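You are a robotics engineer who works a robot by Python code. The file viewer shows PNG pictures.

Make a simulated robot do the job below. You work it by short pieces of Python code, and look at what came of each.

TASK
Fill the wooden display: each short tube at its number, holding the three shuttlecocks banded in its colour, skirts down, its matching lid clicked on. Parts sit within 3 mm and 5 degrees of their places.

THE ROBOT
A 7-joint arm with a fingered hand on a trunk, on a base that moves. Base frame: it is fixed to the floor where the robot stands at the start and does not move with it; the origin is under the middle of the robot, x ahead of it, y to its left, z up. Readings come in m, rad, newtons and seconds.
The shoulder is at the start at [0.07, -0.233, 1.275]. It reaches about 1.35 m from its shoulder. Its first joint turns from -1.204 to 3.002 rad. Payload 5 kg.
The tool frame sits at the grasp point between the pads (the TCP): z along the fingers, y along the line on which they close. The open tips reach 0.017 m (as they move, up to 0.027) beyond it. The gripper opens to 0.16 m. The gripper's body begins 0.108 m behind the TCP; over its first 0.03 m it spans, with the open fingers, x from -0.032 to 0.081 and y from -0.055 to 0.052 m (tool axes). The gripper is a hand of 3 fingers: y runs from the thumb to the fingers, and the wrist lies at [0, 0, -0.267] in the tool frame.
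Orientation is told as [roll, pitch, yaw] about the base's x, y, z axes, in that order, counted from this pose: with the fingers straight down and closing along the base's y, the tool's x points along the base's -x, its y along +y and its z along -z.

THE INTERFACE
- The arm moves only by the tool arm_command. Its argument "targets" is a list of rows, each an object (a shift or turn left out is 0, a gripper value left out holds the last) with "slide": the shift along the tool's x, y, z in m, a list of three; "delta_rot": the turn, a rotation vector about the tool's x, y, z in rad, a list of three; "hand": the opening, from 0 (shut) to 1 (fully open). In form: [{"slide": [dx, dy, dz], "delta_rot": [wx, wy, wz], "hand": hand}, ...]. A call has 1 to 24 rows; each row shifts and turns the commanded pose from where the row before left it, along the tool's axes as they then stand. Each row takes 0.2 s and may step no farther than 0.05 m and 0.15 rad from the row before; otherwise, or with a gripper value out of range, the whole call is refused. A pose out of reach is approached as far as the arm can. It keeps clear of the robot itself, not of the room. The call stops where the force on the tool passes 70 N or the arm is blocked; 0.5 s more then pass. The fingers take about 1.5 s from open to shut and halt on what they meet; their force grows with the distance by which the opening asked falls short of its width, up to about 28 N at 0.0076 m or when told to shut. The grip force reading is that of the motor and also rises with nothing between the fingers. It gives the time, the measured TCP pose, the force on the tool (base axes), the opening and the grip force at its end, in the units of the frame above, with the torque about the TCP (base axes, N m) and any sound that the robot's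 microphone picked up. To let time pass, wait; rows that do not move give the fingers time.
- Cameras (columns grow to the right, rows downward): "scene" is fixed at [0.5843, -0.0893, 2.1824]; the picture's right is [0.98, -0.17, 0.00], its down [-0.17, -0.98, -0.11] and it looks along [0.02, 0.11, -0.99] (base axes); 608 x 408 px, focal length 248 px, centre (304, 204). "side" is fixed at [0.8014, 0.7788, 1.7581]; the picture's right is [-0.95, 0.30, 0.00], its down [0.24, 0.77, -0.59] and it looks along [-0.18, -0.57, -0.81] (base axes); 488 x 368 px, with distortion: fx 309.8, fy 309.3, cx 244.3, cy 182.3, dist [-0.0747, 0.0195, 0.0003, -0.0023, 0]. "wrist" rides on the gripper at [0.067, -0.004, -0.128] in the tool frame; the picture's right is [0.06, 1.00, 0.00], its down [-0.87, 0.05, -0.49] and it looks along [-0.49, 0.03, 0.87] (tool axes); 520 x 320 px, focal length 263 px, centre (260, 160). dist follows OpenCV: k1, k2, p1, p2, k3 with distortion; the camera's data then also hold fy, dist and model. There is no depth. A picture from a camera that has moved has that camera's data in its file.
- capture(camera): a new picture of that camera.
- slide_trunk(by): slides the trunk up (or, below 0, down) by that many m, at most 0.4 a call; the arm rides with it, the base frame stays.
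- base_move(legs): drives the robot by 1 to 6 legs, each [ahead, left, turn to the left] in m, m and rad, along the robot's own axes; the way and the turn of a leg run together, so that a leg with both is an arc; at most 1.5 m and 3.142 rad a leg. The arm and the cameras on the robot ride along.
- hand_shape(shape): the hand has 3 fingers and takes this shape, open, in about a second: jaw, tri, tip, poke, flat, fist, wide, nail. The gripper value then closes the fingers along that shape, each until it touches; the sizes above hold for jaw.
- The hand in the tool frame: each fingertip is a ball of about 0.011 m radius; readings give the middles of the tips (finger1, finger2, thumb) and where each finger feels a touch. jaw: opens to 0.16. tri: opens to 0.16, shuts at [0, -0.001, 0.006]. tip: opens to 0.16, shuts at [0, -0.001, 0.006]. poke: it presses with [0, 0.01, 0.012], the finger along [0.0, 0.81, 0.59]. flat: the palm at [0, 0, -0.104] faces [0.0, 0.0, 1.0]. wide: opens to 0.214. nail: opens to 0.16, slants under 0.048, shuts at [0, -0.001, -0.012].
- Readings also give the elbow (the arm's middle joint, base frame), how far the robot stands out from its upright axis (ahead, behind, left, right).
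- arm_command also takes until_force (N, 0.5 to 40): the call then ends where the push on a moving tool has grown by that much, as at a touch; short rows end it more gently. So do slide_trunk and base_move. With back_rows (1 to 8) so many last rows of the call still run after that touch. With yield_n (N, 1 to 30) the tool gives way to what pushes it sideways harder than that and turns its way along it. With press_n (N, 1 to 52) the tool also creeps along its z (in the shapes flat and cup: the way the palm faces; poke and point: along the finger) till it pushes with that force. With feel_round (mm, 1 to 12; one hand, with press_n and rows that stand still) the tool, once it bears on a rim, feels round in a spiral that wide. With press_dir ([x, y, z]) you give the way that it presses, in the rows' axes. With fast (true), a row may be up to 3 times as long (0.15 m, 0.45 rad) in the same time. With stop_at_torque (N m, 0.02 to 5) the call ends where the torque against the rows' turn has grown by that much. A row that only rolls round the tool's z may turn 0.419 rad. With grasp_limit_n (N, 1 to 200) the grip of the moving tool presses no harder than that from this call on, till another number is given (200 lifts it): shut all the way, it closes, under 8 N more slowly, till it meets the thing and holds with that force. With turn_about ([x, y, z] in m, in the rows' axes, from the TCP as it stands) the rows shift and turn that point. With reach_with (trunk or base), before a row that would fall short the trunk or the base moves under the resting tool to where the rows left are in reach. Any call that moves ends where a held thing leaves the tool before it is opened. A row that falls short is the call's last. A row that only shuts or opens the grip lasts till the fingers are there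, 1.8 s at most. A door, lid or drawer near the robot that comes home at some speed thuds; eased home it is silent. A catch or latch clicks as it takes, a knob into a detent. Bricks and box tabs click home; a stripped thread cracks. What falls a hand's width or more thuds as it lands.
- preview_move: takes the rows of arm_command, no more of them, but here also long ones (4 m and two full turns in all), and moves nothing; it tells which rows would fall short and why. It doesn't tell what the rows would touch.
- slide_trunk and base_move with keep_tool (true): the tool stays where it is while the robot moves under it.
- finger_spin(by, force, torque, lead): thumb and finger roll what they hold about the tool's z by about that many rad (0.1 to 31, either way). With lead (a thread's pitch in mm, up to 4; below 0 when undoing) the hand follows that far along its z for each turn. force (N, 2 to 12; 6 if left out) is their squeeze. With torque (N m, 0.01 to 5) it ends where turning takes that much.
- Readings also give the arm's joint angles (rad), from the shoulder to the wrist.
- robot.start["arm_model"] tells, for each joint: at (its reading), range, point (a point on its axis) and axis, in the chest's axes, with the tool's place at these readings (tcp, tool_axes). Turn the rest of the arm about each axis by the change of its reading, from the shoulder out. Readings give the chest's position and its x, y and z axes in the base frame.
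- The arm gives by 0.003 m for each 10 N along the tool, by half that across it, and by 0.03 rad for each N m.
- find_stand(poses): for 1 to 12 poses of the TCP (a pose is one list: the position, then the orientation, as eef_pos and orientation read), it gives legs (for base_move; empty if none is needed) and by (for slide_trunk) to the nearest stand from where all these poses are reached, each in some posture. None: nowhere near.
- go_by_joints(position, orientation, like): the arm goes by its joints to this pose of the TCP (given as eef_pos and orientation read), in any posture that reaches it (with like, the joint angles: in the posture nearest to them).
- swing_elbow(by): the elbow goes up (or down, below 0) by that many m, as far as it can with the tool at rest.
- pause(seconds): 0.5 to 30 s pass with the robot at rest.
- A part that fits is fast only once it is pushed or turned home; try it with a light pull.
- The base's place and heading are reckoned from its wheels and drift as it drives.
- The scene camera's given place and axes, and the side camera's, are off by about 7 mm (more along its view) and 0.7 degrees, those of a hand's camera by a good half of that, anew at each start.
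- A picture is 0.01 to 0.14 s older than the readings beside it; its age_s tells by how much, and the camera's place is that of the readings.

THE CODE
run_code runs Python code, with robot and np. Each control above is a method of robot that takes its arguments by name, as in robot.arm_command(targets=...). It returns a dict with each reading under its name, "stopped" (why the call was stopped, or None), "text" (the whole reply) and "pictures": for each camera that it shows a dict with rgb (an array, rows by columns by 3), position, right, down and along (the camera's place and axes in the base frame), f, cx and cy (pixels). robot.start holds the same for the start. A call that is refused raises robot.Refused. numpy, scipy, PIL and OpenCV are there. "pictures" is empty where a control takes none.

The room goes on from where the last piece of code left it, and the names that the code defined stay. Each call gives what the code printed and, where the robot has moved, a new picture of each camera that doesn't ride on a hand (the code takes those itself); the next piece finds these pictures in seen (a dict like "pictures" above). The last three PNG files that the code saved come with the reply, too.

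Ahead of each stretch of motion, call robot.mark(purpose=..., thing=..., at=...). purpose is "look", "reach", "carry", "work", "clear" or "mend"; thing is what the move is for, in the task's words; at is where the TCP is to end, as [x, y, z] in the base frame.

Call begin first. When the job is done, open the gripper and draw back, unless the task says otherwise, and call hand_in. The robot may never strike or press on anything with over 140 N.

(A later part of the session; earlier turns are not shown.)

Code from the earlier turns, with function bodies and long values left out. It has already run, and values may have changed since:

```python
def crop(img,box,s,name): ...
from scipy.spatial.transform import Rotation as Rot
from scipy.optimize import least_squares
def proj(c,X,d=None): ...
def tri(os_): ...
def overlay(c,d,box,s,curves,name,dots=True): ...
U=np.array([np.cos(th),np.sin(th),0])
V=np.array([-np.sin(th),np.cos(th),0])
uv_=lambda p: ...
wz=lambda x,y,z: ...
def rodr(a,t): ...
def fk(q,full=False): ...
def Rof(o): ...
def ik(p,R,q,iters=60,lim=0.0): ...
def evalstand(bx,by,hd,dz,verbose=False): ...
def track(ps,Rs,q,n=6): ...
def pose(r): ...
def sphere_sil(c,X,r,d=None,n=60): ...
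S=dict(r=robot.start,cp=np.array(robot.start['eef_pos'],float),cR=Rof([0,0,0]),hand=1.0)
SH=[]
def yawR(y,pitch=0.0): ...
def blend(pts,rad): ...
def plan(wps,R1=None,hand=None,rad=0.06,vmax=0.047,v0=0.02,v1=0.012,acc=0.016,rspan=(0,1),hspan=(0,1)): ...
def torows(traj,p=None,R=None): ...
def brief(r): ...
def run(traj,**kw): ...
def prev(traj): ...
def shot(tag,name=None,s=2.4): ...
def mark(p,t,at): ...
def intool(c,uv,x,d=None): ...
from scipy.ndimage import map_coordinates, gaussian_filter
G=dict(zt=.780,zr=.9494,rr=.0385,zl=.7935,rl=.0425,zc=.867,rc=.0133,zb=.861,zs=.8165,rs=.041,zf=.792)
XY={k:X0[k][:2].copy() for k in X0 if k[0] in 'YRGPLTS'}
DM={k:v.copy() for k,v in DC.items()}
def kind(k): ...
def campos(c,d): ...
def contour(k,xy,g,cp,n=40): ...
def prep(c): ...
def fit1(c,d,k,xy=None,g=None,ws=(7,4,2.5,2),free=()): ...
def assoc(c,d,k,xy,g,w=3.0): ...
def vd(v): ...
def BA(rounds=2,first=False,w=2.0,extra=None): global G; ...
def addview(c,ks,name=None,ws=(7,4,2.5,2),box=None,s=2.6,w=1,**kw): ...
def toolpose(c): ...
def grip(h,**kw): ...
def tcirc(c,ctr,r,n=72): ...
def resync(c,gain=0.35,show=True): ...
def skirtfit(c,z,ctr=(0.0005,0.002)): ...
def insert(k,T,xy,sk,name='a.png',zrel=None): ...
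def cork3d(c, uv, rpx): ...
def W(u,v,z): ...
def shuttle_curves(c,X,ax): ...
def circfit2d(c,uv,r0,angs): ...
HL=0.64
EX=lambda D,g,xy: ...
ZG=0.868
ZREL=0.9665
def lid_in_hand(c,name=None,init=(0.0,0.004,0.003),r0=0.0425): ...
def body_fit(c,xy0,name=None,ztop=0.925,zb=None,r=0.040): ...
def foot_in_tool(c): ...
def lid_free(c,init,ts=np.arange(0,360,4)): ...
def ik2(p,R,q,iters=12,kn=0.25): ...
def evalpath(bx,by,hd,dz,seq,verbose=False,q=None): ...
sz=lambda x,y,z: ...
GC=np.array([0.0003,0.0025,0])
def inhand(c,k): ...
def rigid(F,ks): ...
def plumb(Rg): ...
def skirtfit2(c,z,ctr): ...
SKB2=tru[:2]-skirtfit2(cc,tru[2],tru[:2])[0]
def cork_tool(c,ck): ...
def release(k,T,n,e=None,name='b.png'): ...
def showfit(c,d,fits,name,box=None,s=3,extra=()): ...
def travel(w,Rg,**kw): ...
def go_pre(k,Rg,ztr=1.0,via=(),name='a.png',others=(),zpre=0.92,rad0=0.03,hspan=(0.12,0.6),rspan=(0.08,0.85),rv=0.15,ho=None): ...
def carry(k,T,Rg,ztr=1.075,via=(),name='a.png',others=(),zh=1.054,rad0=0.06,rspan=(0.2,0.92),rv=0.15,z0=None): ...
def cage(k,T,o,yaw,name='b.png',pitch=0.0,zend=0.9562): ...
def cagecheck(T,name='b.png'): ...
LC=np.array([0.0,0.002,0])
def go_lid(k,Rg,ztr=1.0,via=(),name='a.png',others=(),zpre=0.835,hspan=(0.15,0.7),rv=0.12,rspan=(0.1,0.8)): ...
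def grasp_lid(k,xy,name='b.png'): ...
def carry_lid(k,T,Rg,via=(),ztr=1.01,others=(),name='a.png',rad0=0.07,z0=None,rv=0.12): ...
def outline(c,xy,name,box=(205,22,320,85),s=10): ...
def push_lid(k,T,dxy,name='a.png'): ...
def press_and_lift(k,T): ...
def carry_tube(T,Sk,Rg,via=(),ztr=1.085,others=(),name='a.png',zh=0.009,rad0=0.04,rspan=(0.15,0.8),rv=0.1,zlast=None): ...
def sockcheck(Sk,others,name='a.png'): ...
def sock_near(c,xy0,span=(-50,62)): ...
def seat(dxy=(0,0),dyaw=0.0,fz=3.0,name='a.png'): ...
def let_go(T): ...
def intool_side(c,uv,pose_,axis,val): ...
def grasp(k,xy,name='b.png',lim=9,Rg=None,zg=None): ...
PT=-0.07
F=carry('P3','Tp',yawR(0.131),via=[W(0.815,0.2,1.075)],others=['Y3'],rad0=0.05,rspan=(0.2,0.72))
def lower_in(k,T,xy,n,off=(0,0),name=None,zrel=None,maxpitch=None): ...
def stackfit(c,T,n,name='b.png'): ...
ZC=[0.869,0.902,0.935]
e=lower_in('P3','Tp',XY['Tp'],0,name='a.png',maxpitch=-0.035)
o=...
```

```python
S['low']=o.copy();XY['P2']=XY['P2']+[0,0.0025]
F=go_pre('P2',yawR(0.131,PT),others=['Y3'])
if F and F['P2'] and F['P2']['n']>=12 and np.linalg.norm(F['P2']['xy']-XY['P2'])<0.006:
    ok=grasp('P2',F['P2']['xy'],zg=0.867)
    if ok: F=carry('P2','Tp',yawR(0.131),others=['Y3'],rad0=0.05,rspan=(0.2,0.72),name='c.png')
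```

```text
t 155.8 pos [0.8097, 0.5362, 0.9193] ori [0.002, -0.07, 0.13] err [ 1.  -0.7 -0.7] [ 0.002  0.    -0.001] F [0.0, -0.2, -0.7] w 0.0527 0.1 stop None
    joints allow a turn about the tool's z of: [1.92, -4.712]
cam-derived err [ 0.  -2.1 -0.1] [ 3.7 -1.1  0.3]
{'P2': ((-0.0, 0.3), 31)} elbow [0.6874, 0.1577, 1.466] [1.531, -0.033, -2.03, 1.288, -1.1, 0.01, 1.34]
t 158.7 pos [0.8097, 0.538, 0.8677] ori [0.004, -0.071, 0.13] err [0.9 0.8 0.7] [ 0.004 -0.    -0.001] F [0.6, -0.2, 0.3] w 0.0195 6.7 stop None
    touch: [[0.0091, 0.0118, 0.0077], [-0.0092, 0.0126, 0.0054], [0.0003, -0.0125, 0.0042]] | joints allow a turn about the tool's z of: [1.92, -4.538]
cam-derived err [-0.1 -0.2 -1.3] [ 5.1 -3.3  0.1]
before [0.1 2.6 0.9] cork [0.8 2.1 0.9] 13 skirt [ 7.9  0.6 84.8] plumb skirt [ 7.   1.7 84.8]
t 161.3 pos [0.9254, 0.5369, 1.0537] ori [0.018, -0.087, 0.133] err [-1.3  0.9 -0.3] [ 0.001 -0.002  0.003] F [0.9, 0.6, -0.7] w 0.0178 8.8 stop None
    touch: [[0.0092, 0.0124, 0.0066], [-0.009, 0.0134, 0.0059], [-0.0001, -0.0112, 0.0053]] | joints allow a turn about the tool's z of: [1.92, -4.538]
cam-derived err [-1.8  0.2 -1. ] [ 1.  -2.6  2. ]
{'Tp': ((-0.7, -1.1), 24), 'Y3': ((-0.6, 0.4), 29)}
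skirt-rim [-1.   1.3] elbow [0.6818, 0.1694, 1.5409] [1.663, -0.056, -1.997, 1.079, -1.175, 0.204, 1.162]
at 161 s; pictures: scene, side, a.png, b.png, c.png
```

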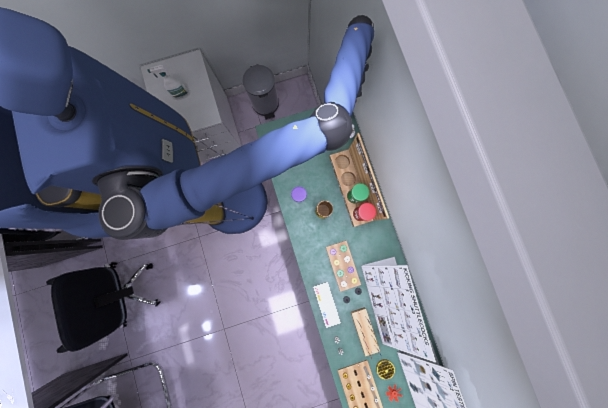

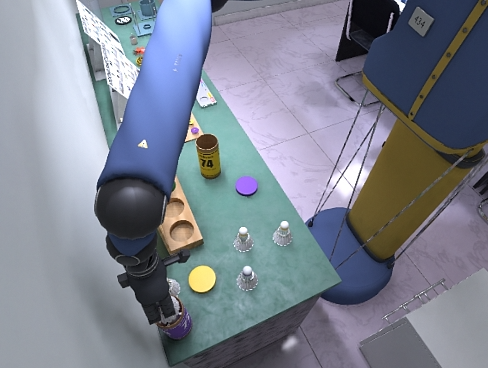

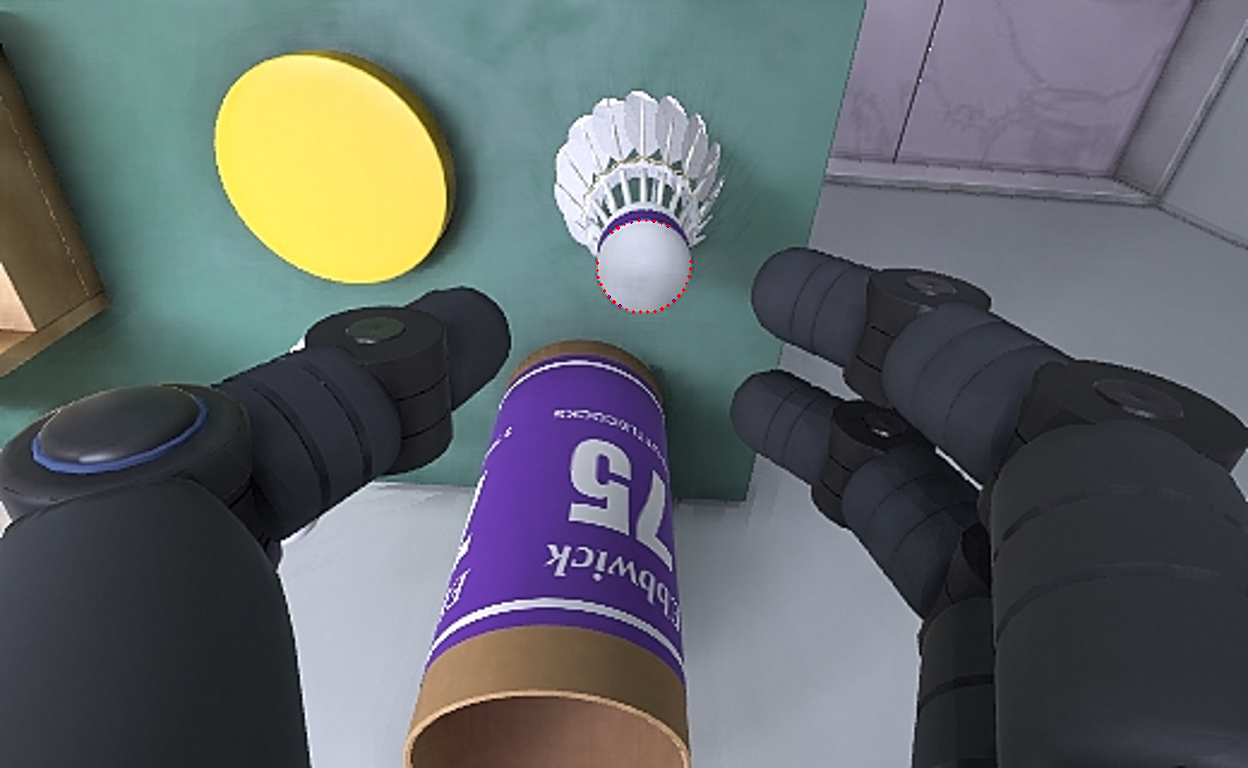

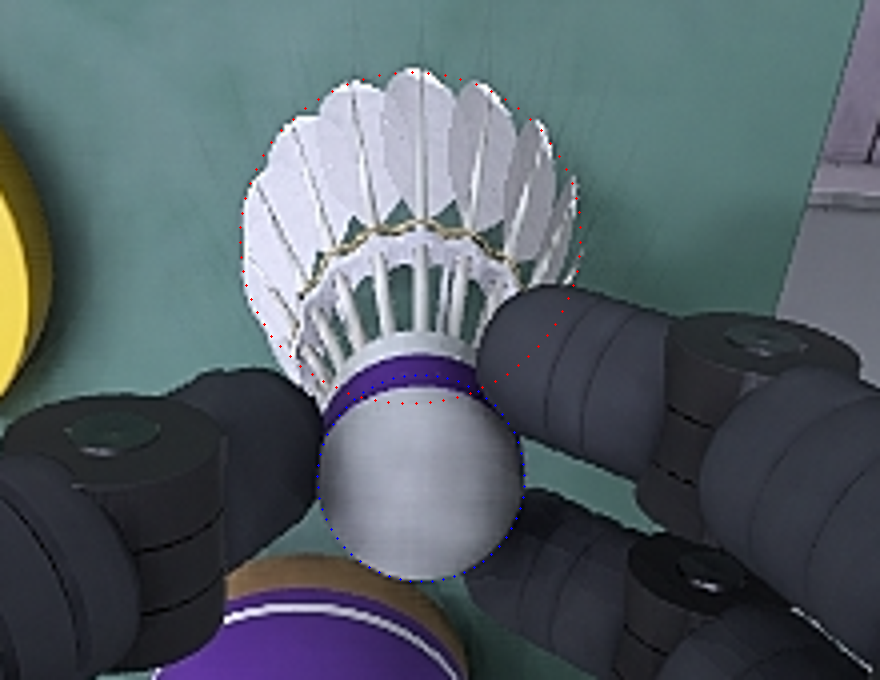

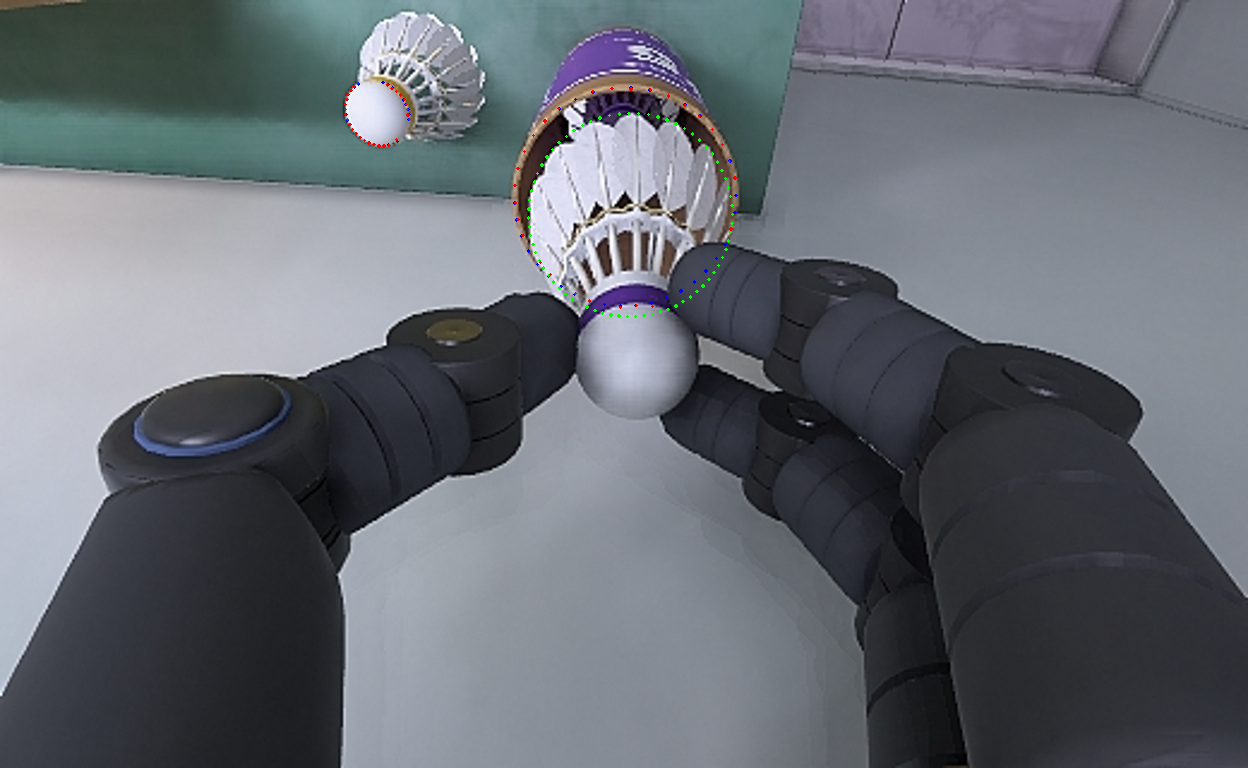

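```python
XY['Tp']=0.5*(XY['Tp']+F['Tp']['xy'])
e=lower_in('P2','Tp',XY['Tp'],1,off=S['low'],maxpitch=-0.035)
if e is not None and np.linalg.norm(e)<0.004: o=release('P2','Tp',1,e*0.7)
```

```text
skirt [ 7.9  0.2 84.8] [12.   0.2] cork [0.9 2.2 0.8] tilt mrad [5. 5. 0.]
t 162.8 pos [0.9253, 0.5347, 0.9682] ori [0.026, -0.088, 0.13] err [ 0.5 -0.   1.7] [ 0.005 -0.006  0.   ] F [0.4, 0.2, -0.1] w 0.0178 9.5 stop None
    touch: [[0.0091, 0.0122, 0.0068], [-0.0086, 0.0131, 0.0065], [-0.0001, -0.0122, 0.0056]] | joints allow a turn about the tool's z of: [2.094, -4.538]
cam-derived err [1.3 1.1 0.4] [ 7.2 -6.2  4.9]
rim shift [1.9 0.9] cork err [-0.7  0.2] skirt err [-0.3  0.6] z 0.9669
t 163.9 pos [0.9254, 0.5348, 0.9685] ori [0.026, -0.088, 0.132] err [ 0.1 -0.3  1.9] [ 0.005 -0.006  0.002] F [0.5, 0.1, -0.1] w 0.0244 0.0 stop None
    mean force: [0.23, -0.15, 0.24] | joints allow a turn about the tool's z of: [2.094, -4.538]
   tips [[0.0154, 0.023, 0.006], [-0.0141, 0.0232, 0.0067], [-0.0001, -0.0244, 0.0049]]
cam-derived err [0.9 0.9 0.5] [ 7.1 -6.6  5. ]
rim shift [0.1 0.5]
released at [-0.4  0. ]
cork off axis [-3.9 -1.4] 27
at 164 s; pictures: scene, side, b.png
```

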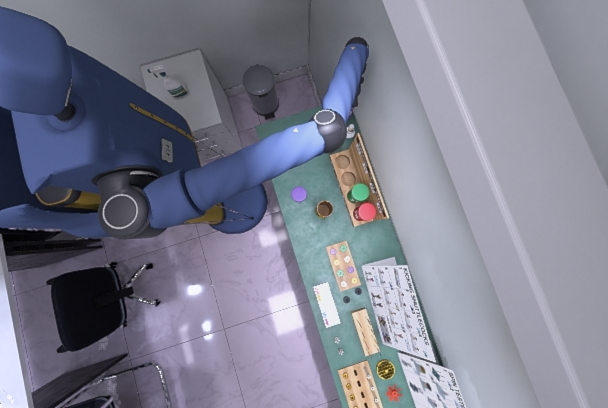

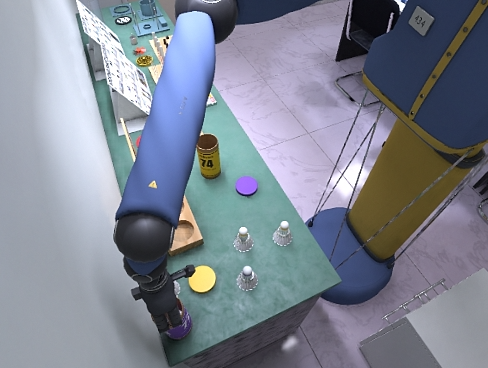

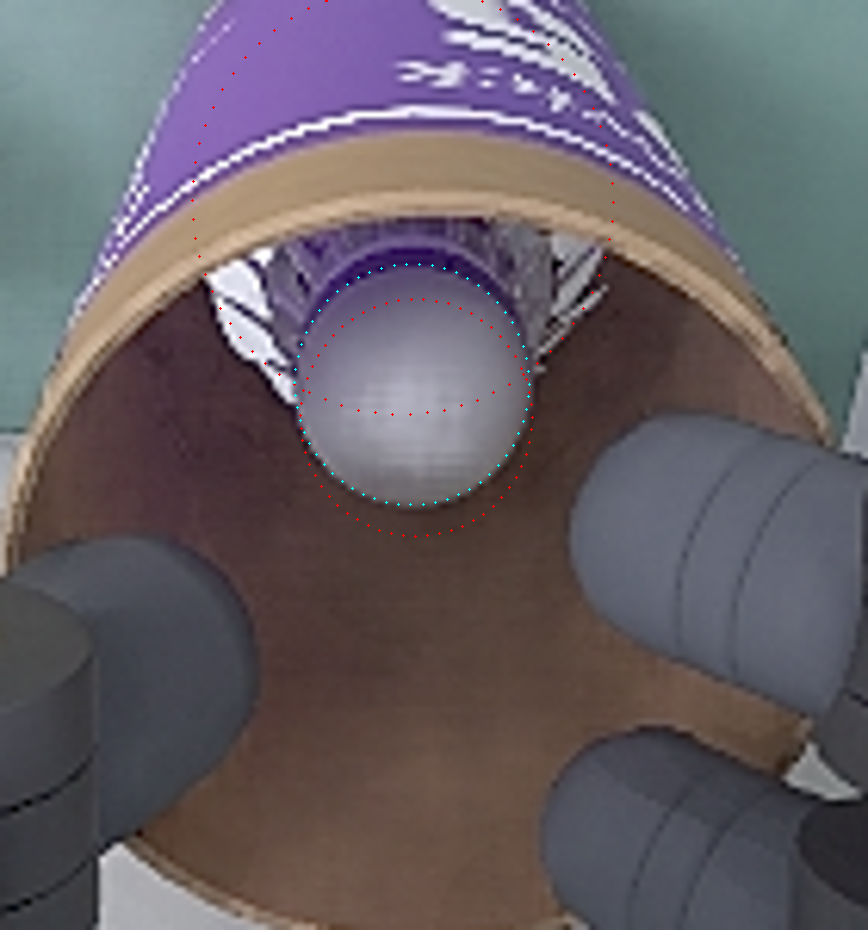

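```python
def rim_outer(c,xy,r=0.0400):
    # outer edge of the rim on the far and lateral arcs, bright-to-dark inner edge too
    prep(c);d=DM['wrist'];cp=campos(c,d);xy=xy.copy()
    for w_ in (4,2):
        v=cp[:2]-xy;a0=np.arctan2(v[1],v[0]);A=a0+np.radians(np.arange(58,303,3.));N=np.c_[np.cos(A),np.sin(A),0*A]
        model=lambda xy:np.r_[xy,G['zr']]+0.0379*N
        u=proj(c,model(xy),d);nr=proj(c,model(xy)+1e-3*N,d)-u;nr/=np.linalg.norm(nr,axis=1)[:,None]
        s=np.arange(-w_-1,w_+1.01,0.1);pts=u[:,None]+s[None,:,None]*nr[:,None]
        sm=c['sm'];pr=map_coordinates(sm[...,0],[pts[...,1]-.5,pts[...,0]-.5],order=1,mode='nearest');g=pr[:,15:-5]-pr[:,5:-15];j=g.argmax(1);e=u+s[10:-10][j][:,None]*nr
        col=np.stack([map_coordinates(sm[...,i],[(e+1.5*nr)[:,1]-.5,(e+1.5*nr)[:,0]-.5],order=1) for i in range(3)],1)
        ci=np.stack([map_coordinates(sm[...,i],[(e-2*nr)[:,1]-.5,(e-2*nr)[:,0]-.5],order=1) for i in range(3)],1)
        ok=(g.max(1)>8)&(col[:,0]>col[:,2]+12)&(ci[:,0]>ci[:,2]+5)
        if ok.sum()<8: return None,0
        xy=least_squares(lambda x:((proj(c,model(x*1e-3),d)-e)*nr).sum(1)[ok],xy*1e3,loss='soft_l1',f_scale=.3).x*1e-3
    return xy,int(ok.sum())
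L=[a for a in SH if a['tag'] in ('inTp','relP3','relP2')]
for cc in L:
    x_,n_=rim_outer(cc,XY['Tp']);print(cc['tag'],((x_-XY['Tp'])*1e3).round(1),n_,((fit1(cc,DM['wrist'],'Tp',ws=(4,2.5,2))['xy']-XY['Tp'])*1e3).round(1))
S['low']=o.copy()
F=go_pre('P1',yawR(0.131,PT),others=['Y2'])
if F and F['P1'] and F['P1']['n']>=12 and np.linalg.norm(F['P1']['xy']-XY['P1'])<0.006:
    ok=grasp('P1',F['P1']['xy'],zg=0.867)
    if ok: F=carry('P1','Tp',yawR(0.131),others=['Y3'],rad0=0.09,rspan=(0.2,0.72),name='c.png')
```

```text
inTp [ 0.3 -0.6] 19 [0.3 0. ]
relP3 [ 0.7 -0.3] 22 [ 0.3 -0. ]
inTp [-0.1 -0.8] 24 [1.9 0.5]
relP2 [-0.  -0.7] 26 [ 0. -0.]
t 166.9 pos [0.6924, 0.4652, 0.9226] ori [0.0, -0.076, 0.132] err [1.3 1.4 2.6] [ 0.001 -0.006  0.001] F [-0.2, 1.2, 0.2] w 0.0508 0.0 stop None
    joints allow a turn about the tool's z of: [1.571, -4.712]
cam-derived err [2.7 0.5 1.2] [ 3.3 -7.4 -0.3]
{'P1': ((2.4, 0.3), 30), 'Y2': ((1.0, 4.4), 29)} elbow [0.6975, 0.0806, 1.4715] [1.527, 0.105, -2.014, 1.679, -1.129, -0.169, 1.552]
t 169.5 pos [0.693, 0.4644, 0.869] ori [0.0, -0.074, 0.132] err [-0.6  0.3  2. ] [ 0.001 -0.004  0.001] F [-0.7, -0.1, 0.4] w 0.0178 8.5 stop None
    touch: [[0.0091, 0.0134, 0.0065], [-0.0092, 0.0145, 0.0064], [0.0009, -0.0108, 0.0052]] | joints allow a turn about the tool's z of: [1.571, -4.712]
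cam-derived err [-0.1  0.2  0.1] [ 2.3 -5.3  3.3]
before [0.3 2.3 2.3] cork [1.4 2.6 2.2] 10 skirt [ 7.   1.9 86.1] plumb skirt [ 7.8  2.5 86.1]
t 172.4 pos [0.9269, 0.5364, 1.0567] ori [0.008, -0.065, 0.133] err [-0.2  0.8  2.7] [-0.001  0.001  0.002] F [0.1, 0.0, 0.4] w 0.0179 9.2 stop None
    touch: [[0.0098, 0.0134, 0.0056], [-0.009, 0.0144, 0.006], [0.001, -0.0107, 0.0047]] | joints allow a turn about the tool's z of: [1.92, -4.538]
cam-derived err [-0.5 -0.2  1.5] [-0.7 -4.   1.2]
{'Tp': ((-0.3, -1.5), 23), 'Y3': ((0.3, -0.6), 29)}
skirt-rim [0.1 1.3] elbow [0.6807, 0.1804, 1.5411] [1.663, -0.07, -2.0, 1.044, -1.196, 0.232, 1.143]
at 172 s; pictures: scene, side, a.png, b.png, c.png
```

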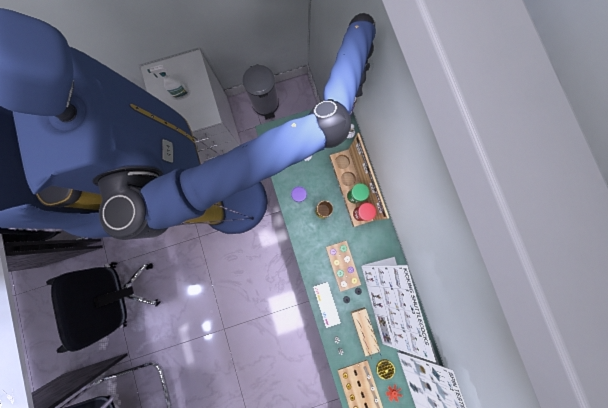

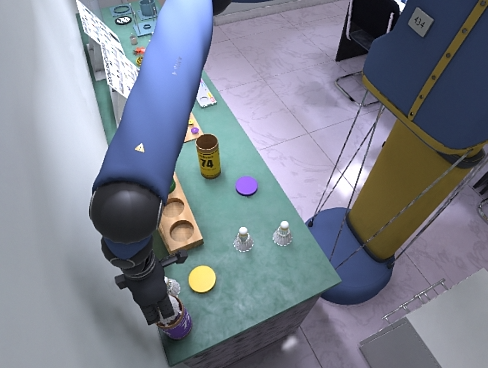

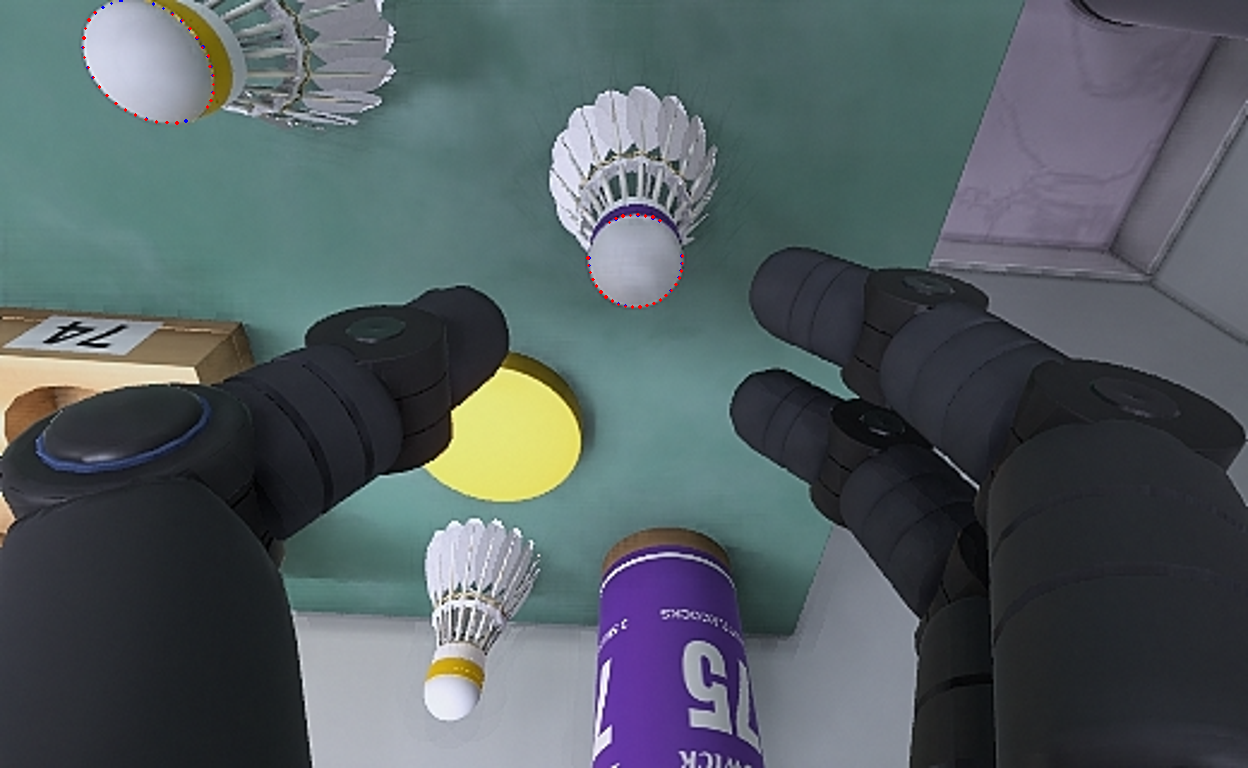

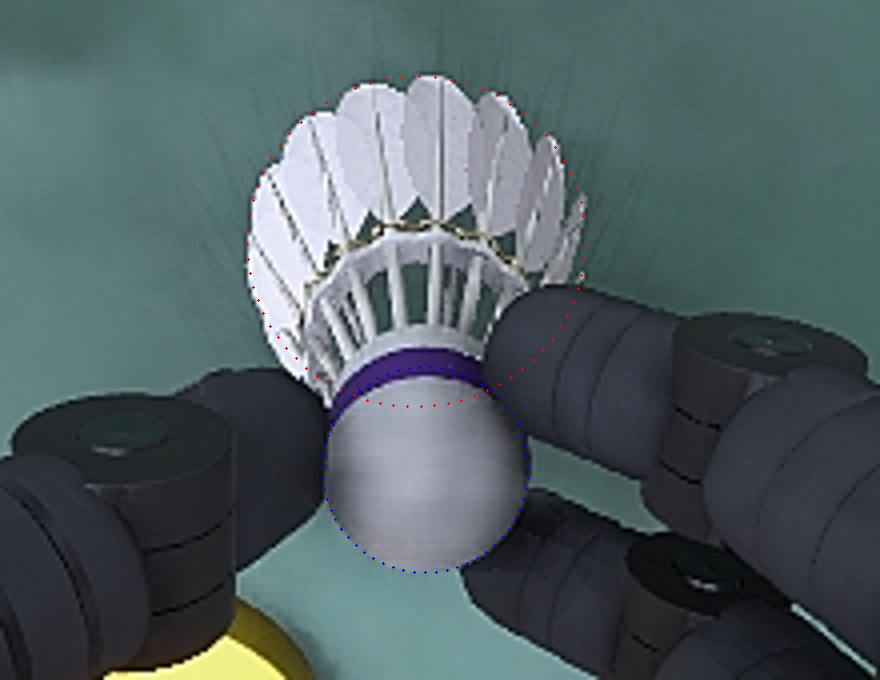

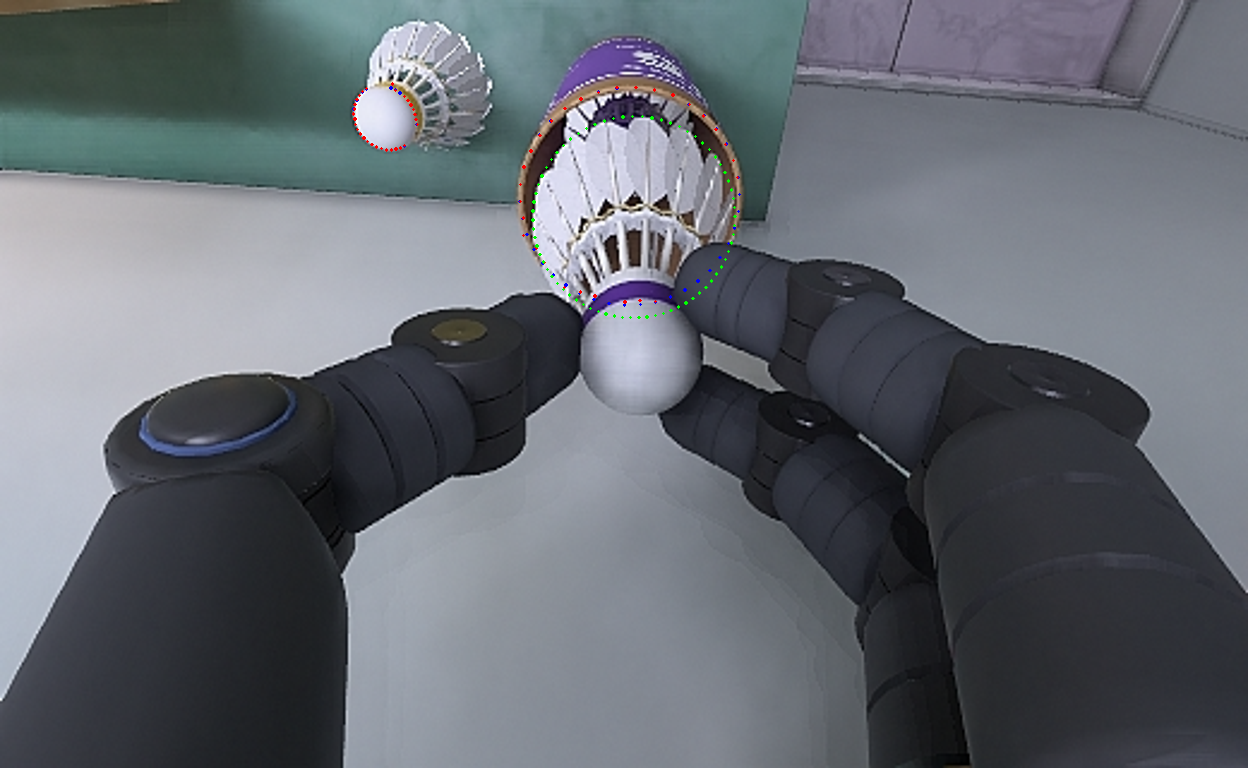

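```python
import inspect
XY['Tp']=0.5*(XY['Tp']+F['Tp']['xy'])
off=np.array((-0.003,-0.001))
e=lower_in('P1','Tp',XY['Tp'],2,off,name='a.png',maxpitch=-0.035)
def err_in(T,off):
    c=SH[-1];p,R=toolpose(c);Fr=fit1(c,DM['wrist'],T,xy=XY[T],ws=(4,2.5,2));ro,n=rim_outer(c,XY[T])
    print('fit1',((Fr['xy']-XY[T])*1e3).round(1),'outer',None if ro is None else ((ro-XY[T])*1e3).round(1),n)
    rim=XY[T] if ro is None else ro+[0,0.0005]
    a=(p+R@S['cork'])[:2]-rim;b=(p+R@S['skirt'])[:2]-rim;print('cork',(a*1e3).round(1),'skirt',(b*1e3).round(1))
    return (a+b)/2-off
e2=err_in('Tp',off);print(e,e2)
```

```text
skirt [ 7.   1.7 86.1] [8.5 1.7] cork [1.3 2.8 2.2] tilt mrad [5. 4. 0.]
t 174.7 pos [0.9229, 0.5363, 0.9646] ori [0.018, -0.071, 0.133] err [-0.9  2.7 -1.9] [ 0.005 -0.006  0.003] F [0.4, 0.0, -0.8] w 0.0181 9.0 stop None
    touch: [[0.01, 0.0128, 0.0059], [-0.0095, 0.0129, 0.0058], [0.001, -0.0112, 0.0053]] | joints allow a turn about the tool's z of: [2.094, -4.538]
cam-derived err [-1.7  0.4 -1.1] [ 5.7 -6.5  2.4]
rim shift [-0.7  1.7] cork err [-1.  -1.2] skirt err [-0.8 -0.8] z 0.9654
fit1 [-0.7  1.7] outer [-0.6  1.1] 23
cork [-4.1 -2.1] skirt [-3.8 -1.6]
[-0.00089014 -0.0010171 ] [-0.00094209 -0.00087629]
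at 175 s; pictures: scene, side, a.png
```

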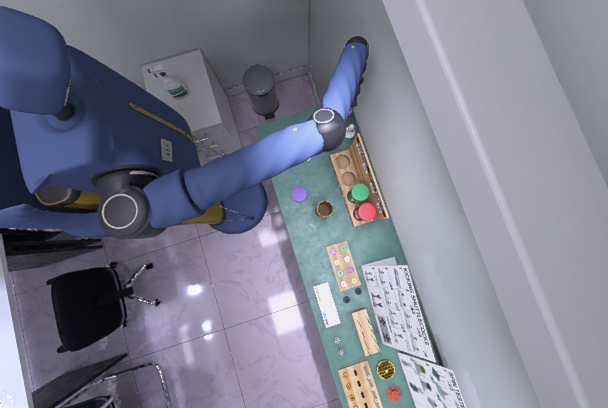

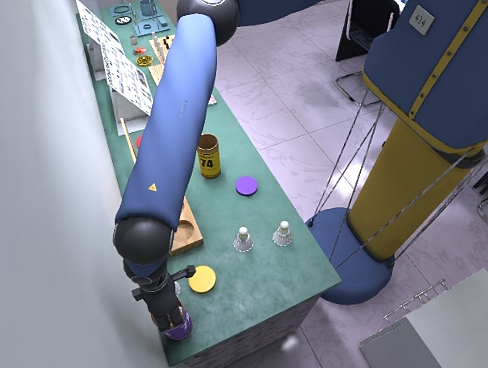

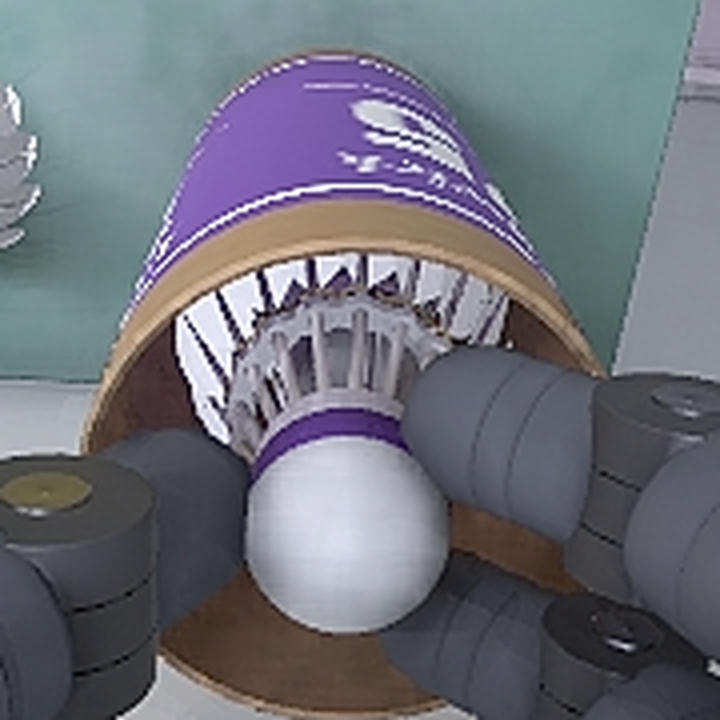

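```python
o=release('P1','Tp',2,None);print(o)
```

```text
t 175.6 pos [0.923, 0.5363, 0.9646] ori [0.018, -0.071, 0.132] err [-0.3  2.5 -1.5] [ 0.005 -0.006  0.002] F [-0.8, 0.2, -0.7] w 0.0245 0.1 stop None
    mean force: [-0.1, 0.21, -0.04] | joints allow a turn about the tool's z of: [2.094, -4.538]
   tips [[0.0155, 0.023, 0.0064], [-0.0155, 0.0221, 0.0071], [-0.0005, -0.024, 0.0048]]
cam-derived err [-0.9  0.3 -0.7] [ 5.7 -6.4  2.2]
rim shift [-0.5  0.5]
released at [-4. -1.]
cork off axis [-2.6  1.5] 27
[-0.00264999  0.00147826]
at 176 s; pictures: scene, side, b.png
```

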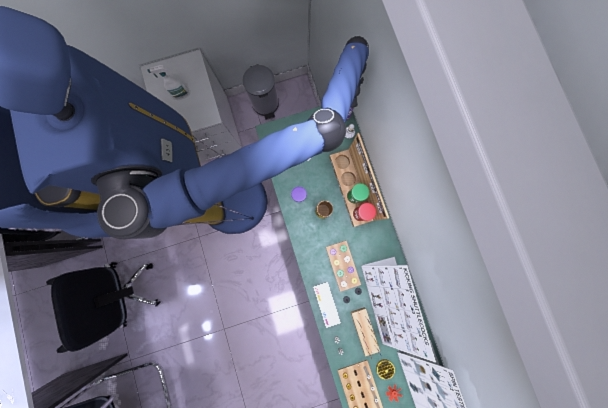

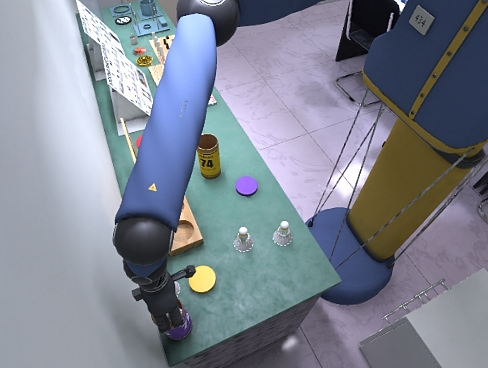

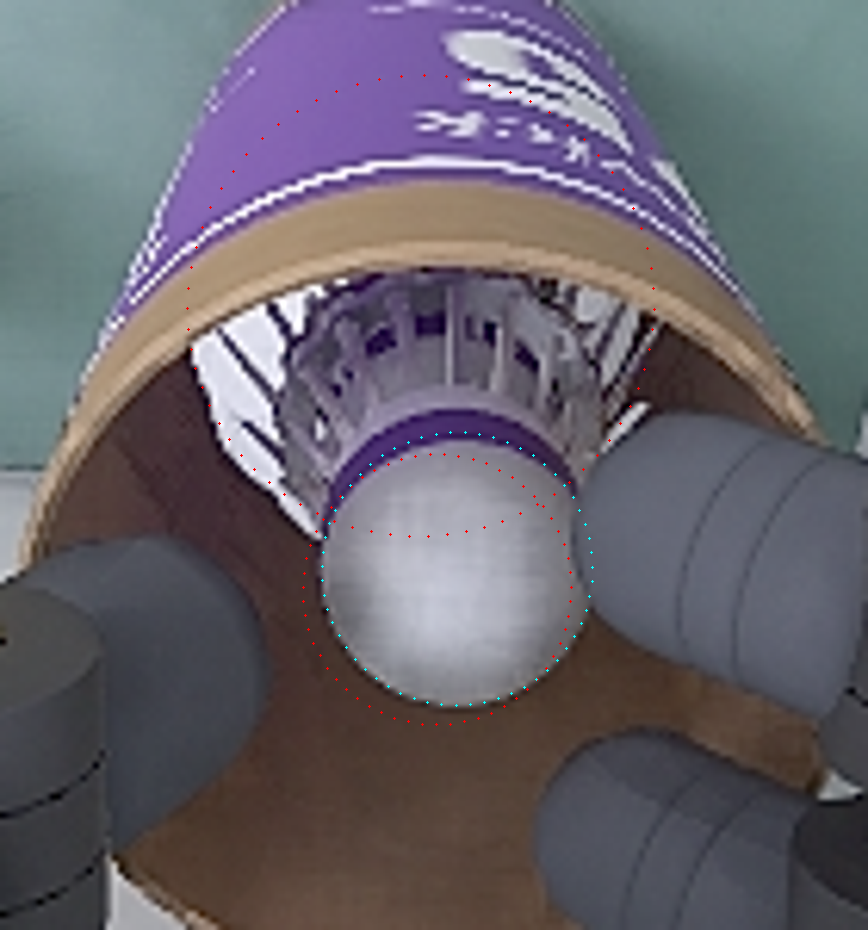

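```python
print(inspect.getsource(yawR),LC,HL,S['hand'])
PL=-0.045
F=go_lid('Lp',yawR(0.131,PL),ztr=1.0,others=['Ty'])
```

```text
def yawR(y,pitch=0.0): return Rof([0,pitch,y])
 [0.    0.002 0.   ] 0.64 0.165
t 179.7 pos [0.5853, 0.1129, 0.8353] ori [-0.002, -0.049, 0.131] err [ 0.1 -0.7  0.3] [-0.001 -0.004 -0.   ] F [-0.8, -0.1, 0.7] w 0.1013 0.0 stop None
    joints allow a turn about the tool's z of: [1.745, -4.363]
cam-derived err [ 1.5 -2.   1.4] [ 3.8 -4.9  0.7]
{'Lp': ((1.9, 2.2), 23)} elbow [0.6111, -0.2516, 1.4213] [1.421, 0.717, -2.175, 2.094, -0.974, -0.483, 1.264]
at 180 s; pictures: scene, side, a.png
```

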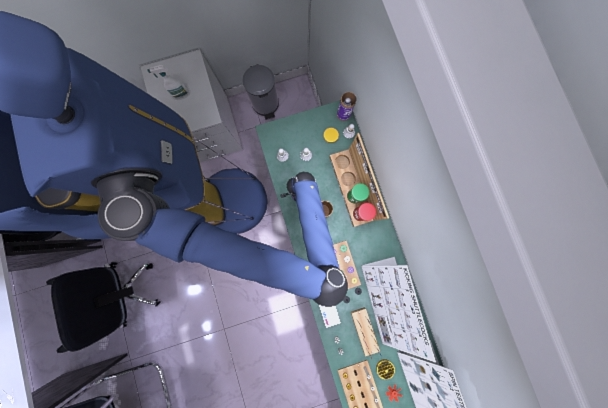

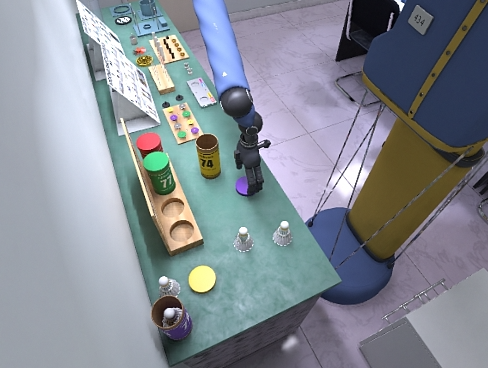

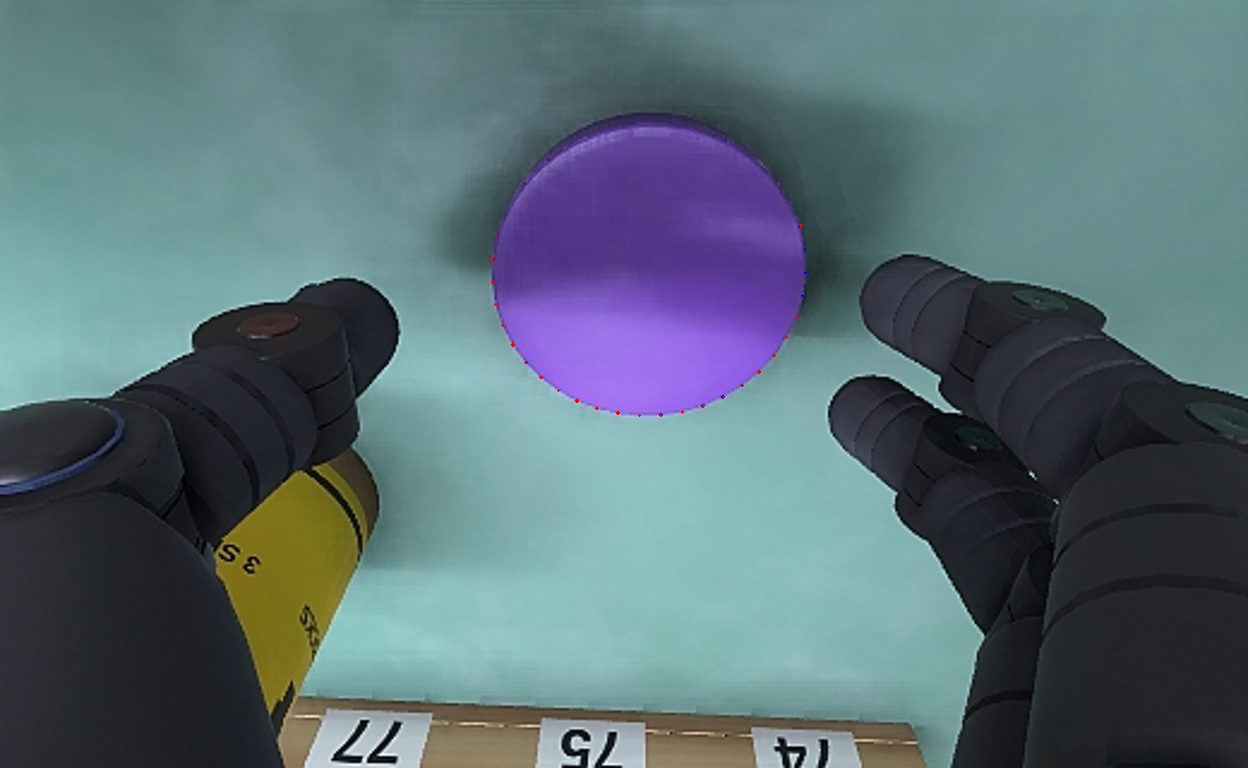

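```python
ok=grasp_lid('Lp',F['Lp']['xy']);print(ok)
```

```text
t 182.1 pos [0.5879, 0.1169, 0.7987] ori [0.005, -0.048, 0.135] err [0.8 1.2 6.7] [ 0.005 -0.002  0.004] F [-0.8, 0.8, 1.8] w 0.1013 0.1 stop stopped in row 8: the force on the tool changed by as much as was asked; the commanded pose now lies on the row's line, as far along as the tool got
    touch: [[0.0211, 0.0655, 0.0177], -, -] | joints allow a turn about the tool's z of: [1.92, -4.189] | stopped in row 8: the force on the tool changed by as much as was asked; the commanded pose now lies on the row's line, as far along as the tool got
z 0.7973 lid in tool [4.1 3.1 3.9]
False
at 182 s; pictures: scene, side
```

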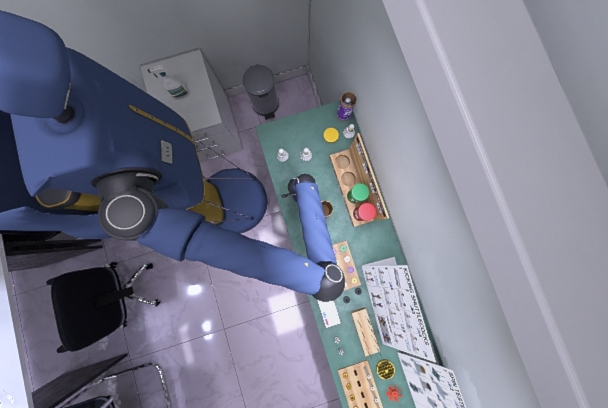

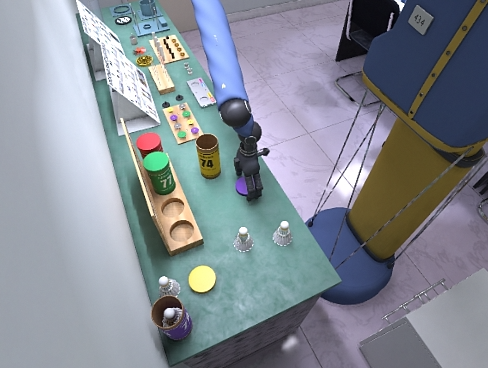

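```python
c=SH[-1];p,R=toolpose(c)
Fl=fit1(c,DM['wrist'],'Lp');print(Fl['xy'],XY['Lp'],Fl['n'],p)
lt=lid_in_hand(c,'a.png',init=(0.004,0.003,0.004));print(lt, S['lidz'], G['zl'],G['zt'])
```

```text
[0.58341824 0.1182151 ] [0.58686236 0.11772371] 15 [0.58769495 0.11564534 0.79734765]
[0.0030024  0.00290414 0.0068485 ] 0.005443404019549236 0.7932857163542858 0.7806601320469628
at 182 s; pictures: a.png
```

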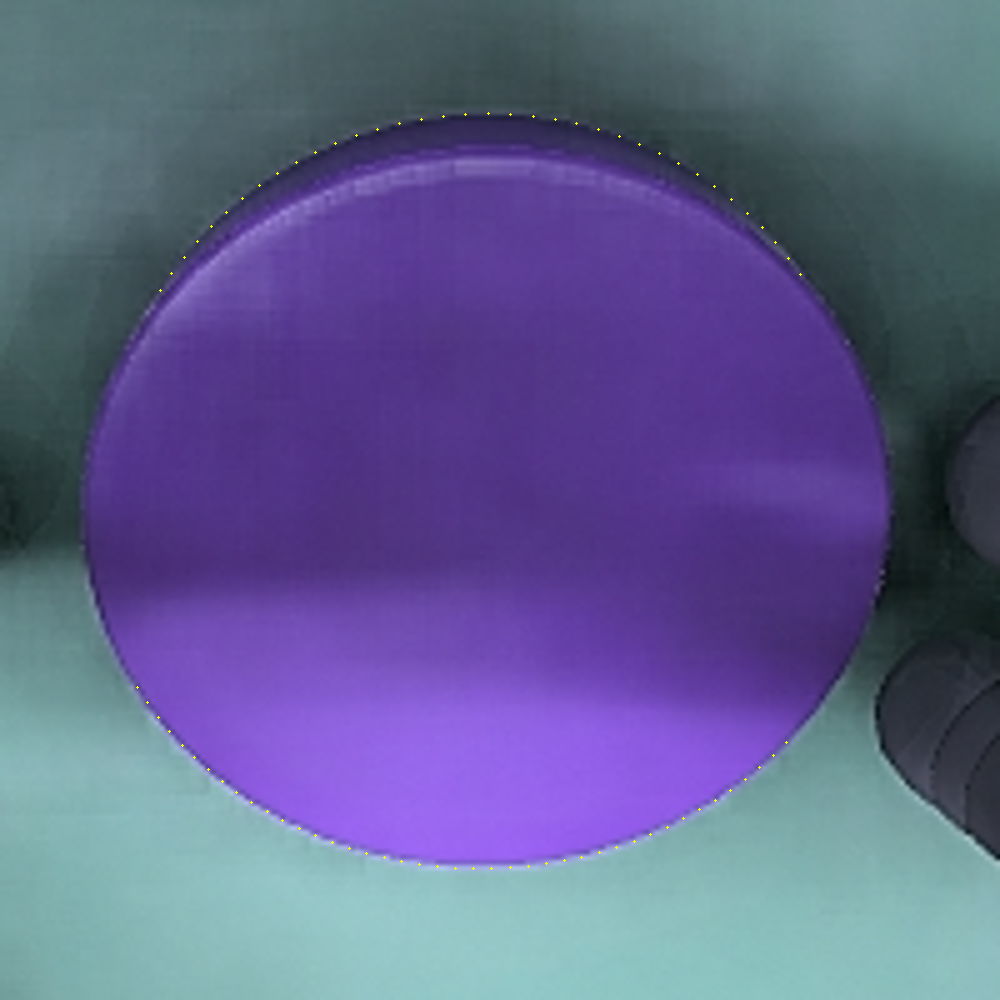

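```python
src=inspect.getsource(lid_in_hand).replace("ax=Rot.from_rotvec([v[3],v[4],0]).as_matrix()","ax=Rot.from_rotvec(np.array([v[3],v[4],0])+np.cross([0,0,1.],S['lidR'].T@[0,0,-1.])).as_matrix()")
exec(src)
c=SH[-1];p,R=toolpose(c);S['lidR']=R.copy();S['lidz']=0.0061
lt=lid_in_hand(c,init=(0.003,0.003,0.006));print(lt)
Rg=S['cR']
q=p+R@np.array([lt[0]*0.85,0,0]);q[2]=p[2]+0.0003
r=run([(q,Rg,0.6),(q,Rg,0.0)],grasp_limit_n=22);print(r['fingertips'])
c=shot('gripLp');resync(c);S['lidR']=toolpose(c)[1];S['lidz']=0.0061+toolpose(c)[0][2]-p[2];S['lid']=lid_in_hand(c,'b.png');print('lid in hand',(S['lid']*1e3).round(1),S['lidz'],r['grip_width'])
```

```text
[0.00248429 0.00297145 0.00595022]
t 183.6 pos [0.5862, 0.1168, 0.8004] ori [-0.001, -0.05, 0.133] err [0.6 1.4 2.8] [-0.    -0.005  0.002] F [0.6, -0.2, -0.4] w 0.0774 22.6 stop None
    touch: [[0.0129, 0.0432, 0.0056], [-0.0129, 0.0444, 0.0063], [0.0012, -0.0404, 0.0061]] | joints allow a turn about the tool's z of: [1.92, -4.189]
[[0.0144, 0.0518, 0.0057], [-0.0151, 0.0509, 0.006], [0.0002, -0.0481, 0.0053]]
cam-derived err [ 0.8 -0.   1.4] [ 3.1 -5.1  3.7]
lid in hand [0.2 2.9 6.4] 0.007806952369046605 0.0774
at 184 s; pictures: scene, side, b.png
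```

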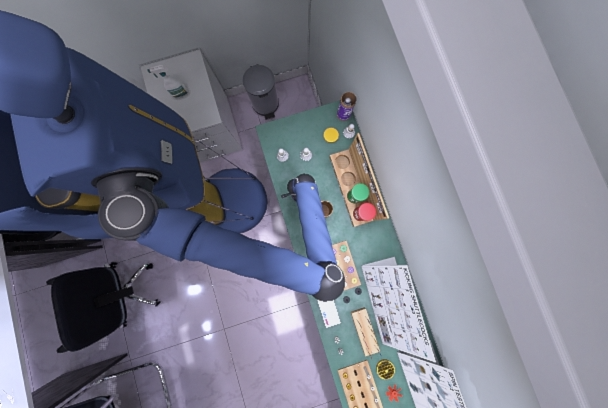

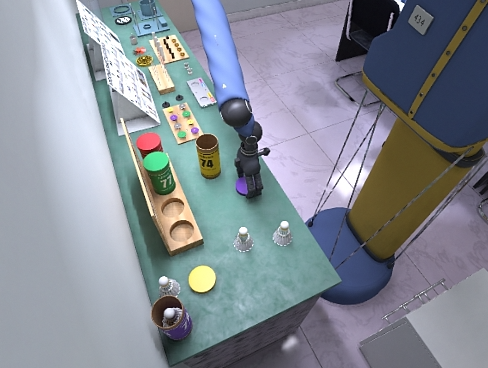

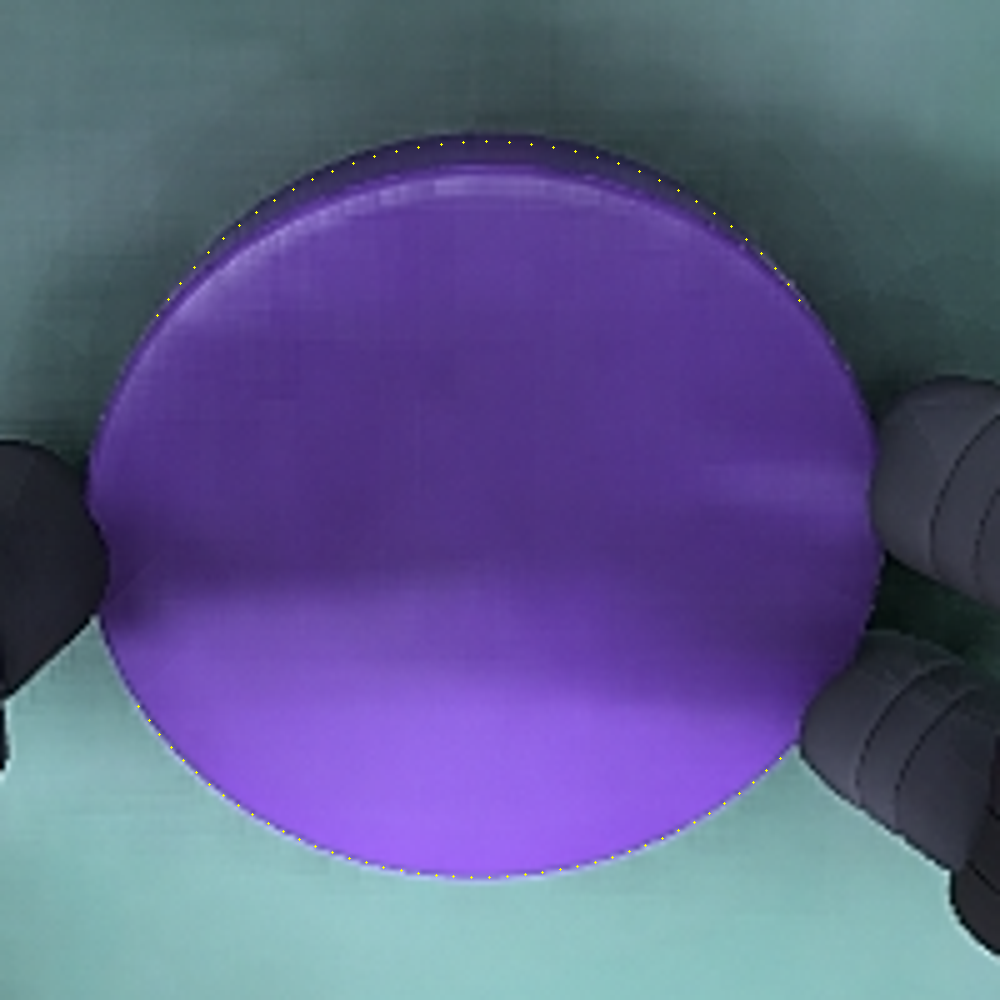

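```python
c=SH[-1]
for z in (0.0078,0.0065,0.0058,0.005,0.004):
    S['lidz']=z;print(z,(lid_in_hand(c,init=(0.001,0.003,z))*1e3).round(2))
S['lidz']=toolpose(c)[0][2]-G['zl'];print(S['lidz']);S['lid']=lid_in_hand(c,'b.png',init=(0.001,0.003,0.005));print(S['lid'])
print([ (i,s.get('tag')) for i,s in enumerate(SH) if 'L' in str(s.get('tag'))])
```

```text
0.0078 [0.16 2.88 6.41]
0.0065 [0.21 2.86 6.35]
0.0058 [0.67 2.85 5.78]
0.005 [1.08 3.01 5.08]
0.004 [1.1  3.03 5.05]
0.005768884246348471
[0.00069152 0.0028516  0.00575527]
[(21, 'preLr'), (22, 'lowLr'), (23, 'touchLr'), (24, 'gripLr'), (25, 'hovLr'), (26, 'onLr'), (27, 'pressLr'), (50, 'preLg'), (51, 'touchLg'), (52, 'gripLg'), (53, 'hovLg'), (54, 'nearLg'), (55, 'onLg'), (56, 'onLg2'), (57, 'pressLg'), (77, 'preLp'), (78, 'touchLp'), (79, 'gripLp')]
at 184 s; pictures: b.png
```

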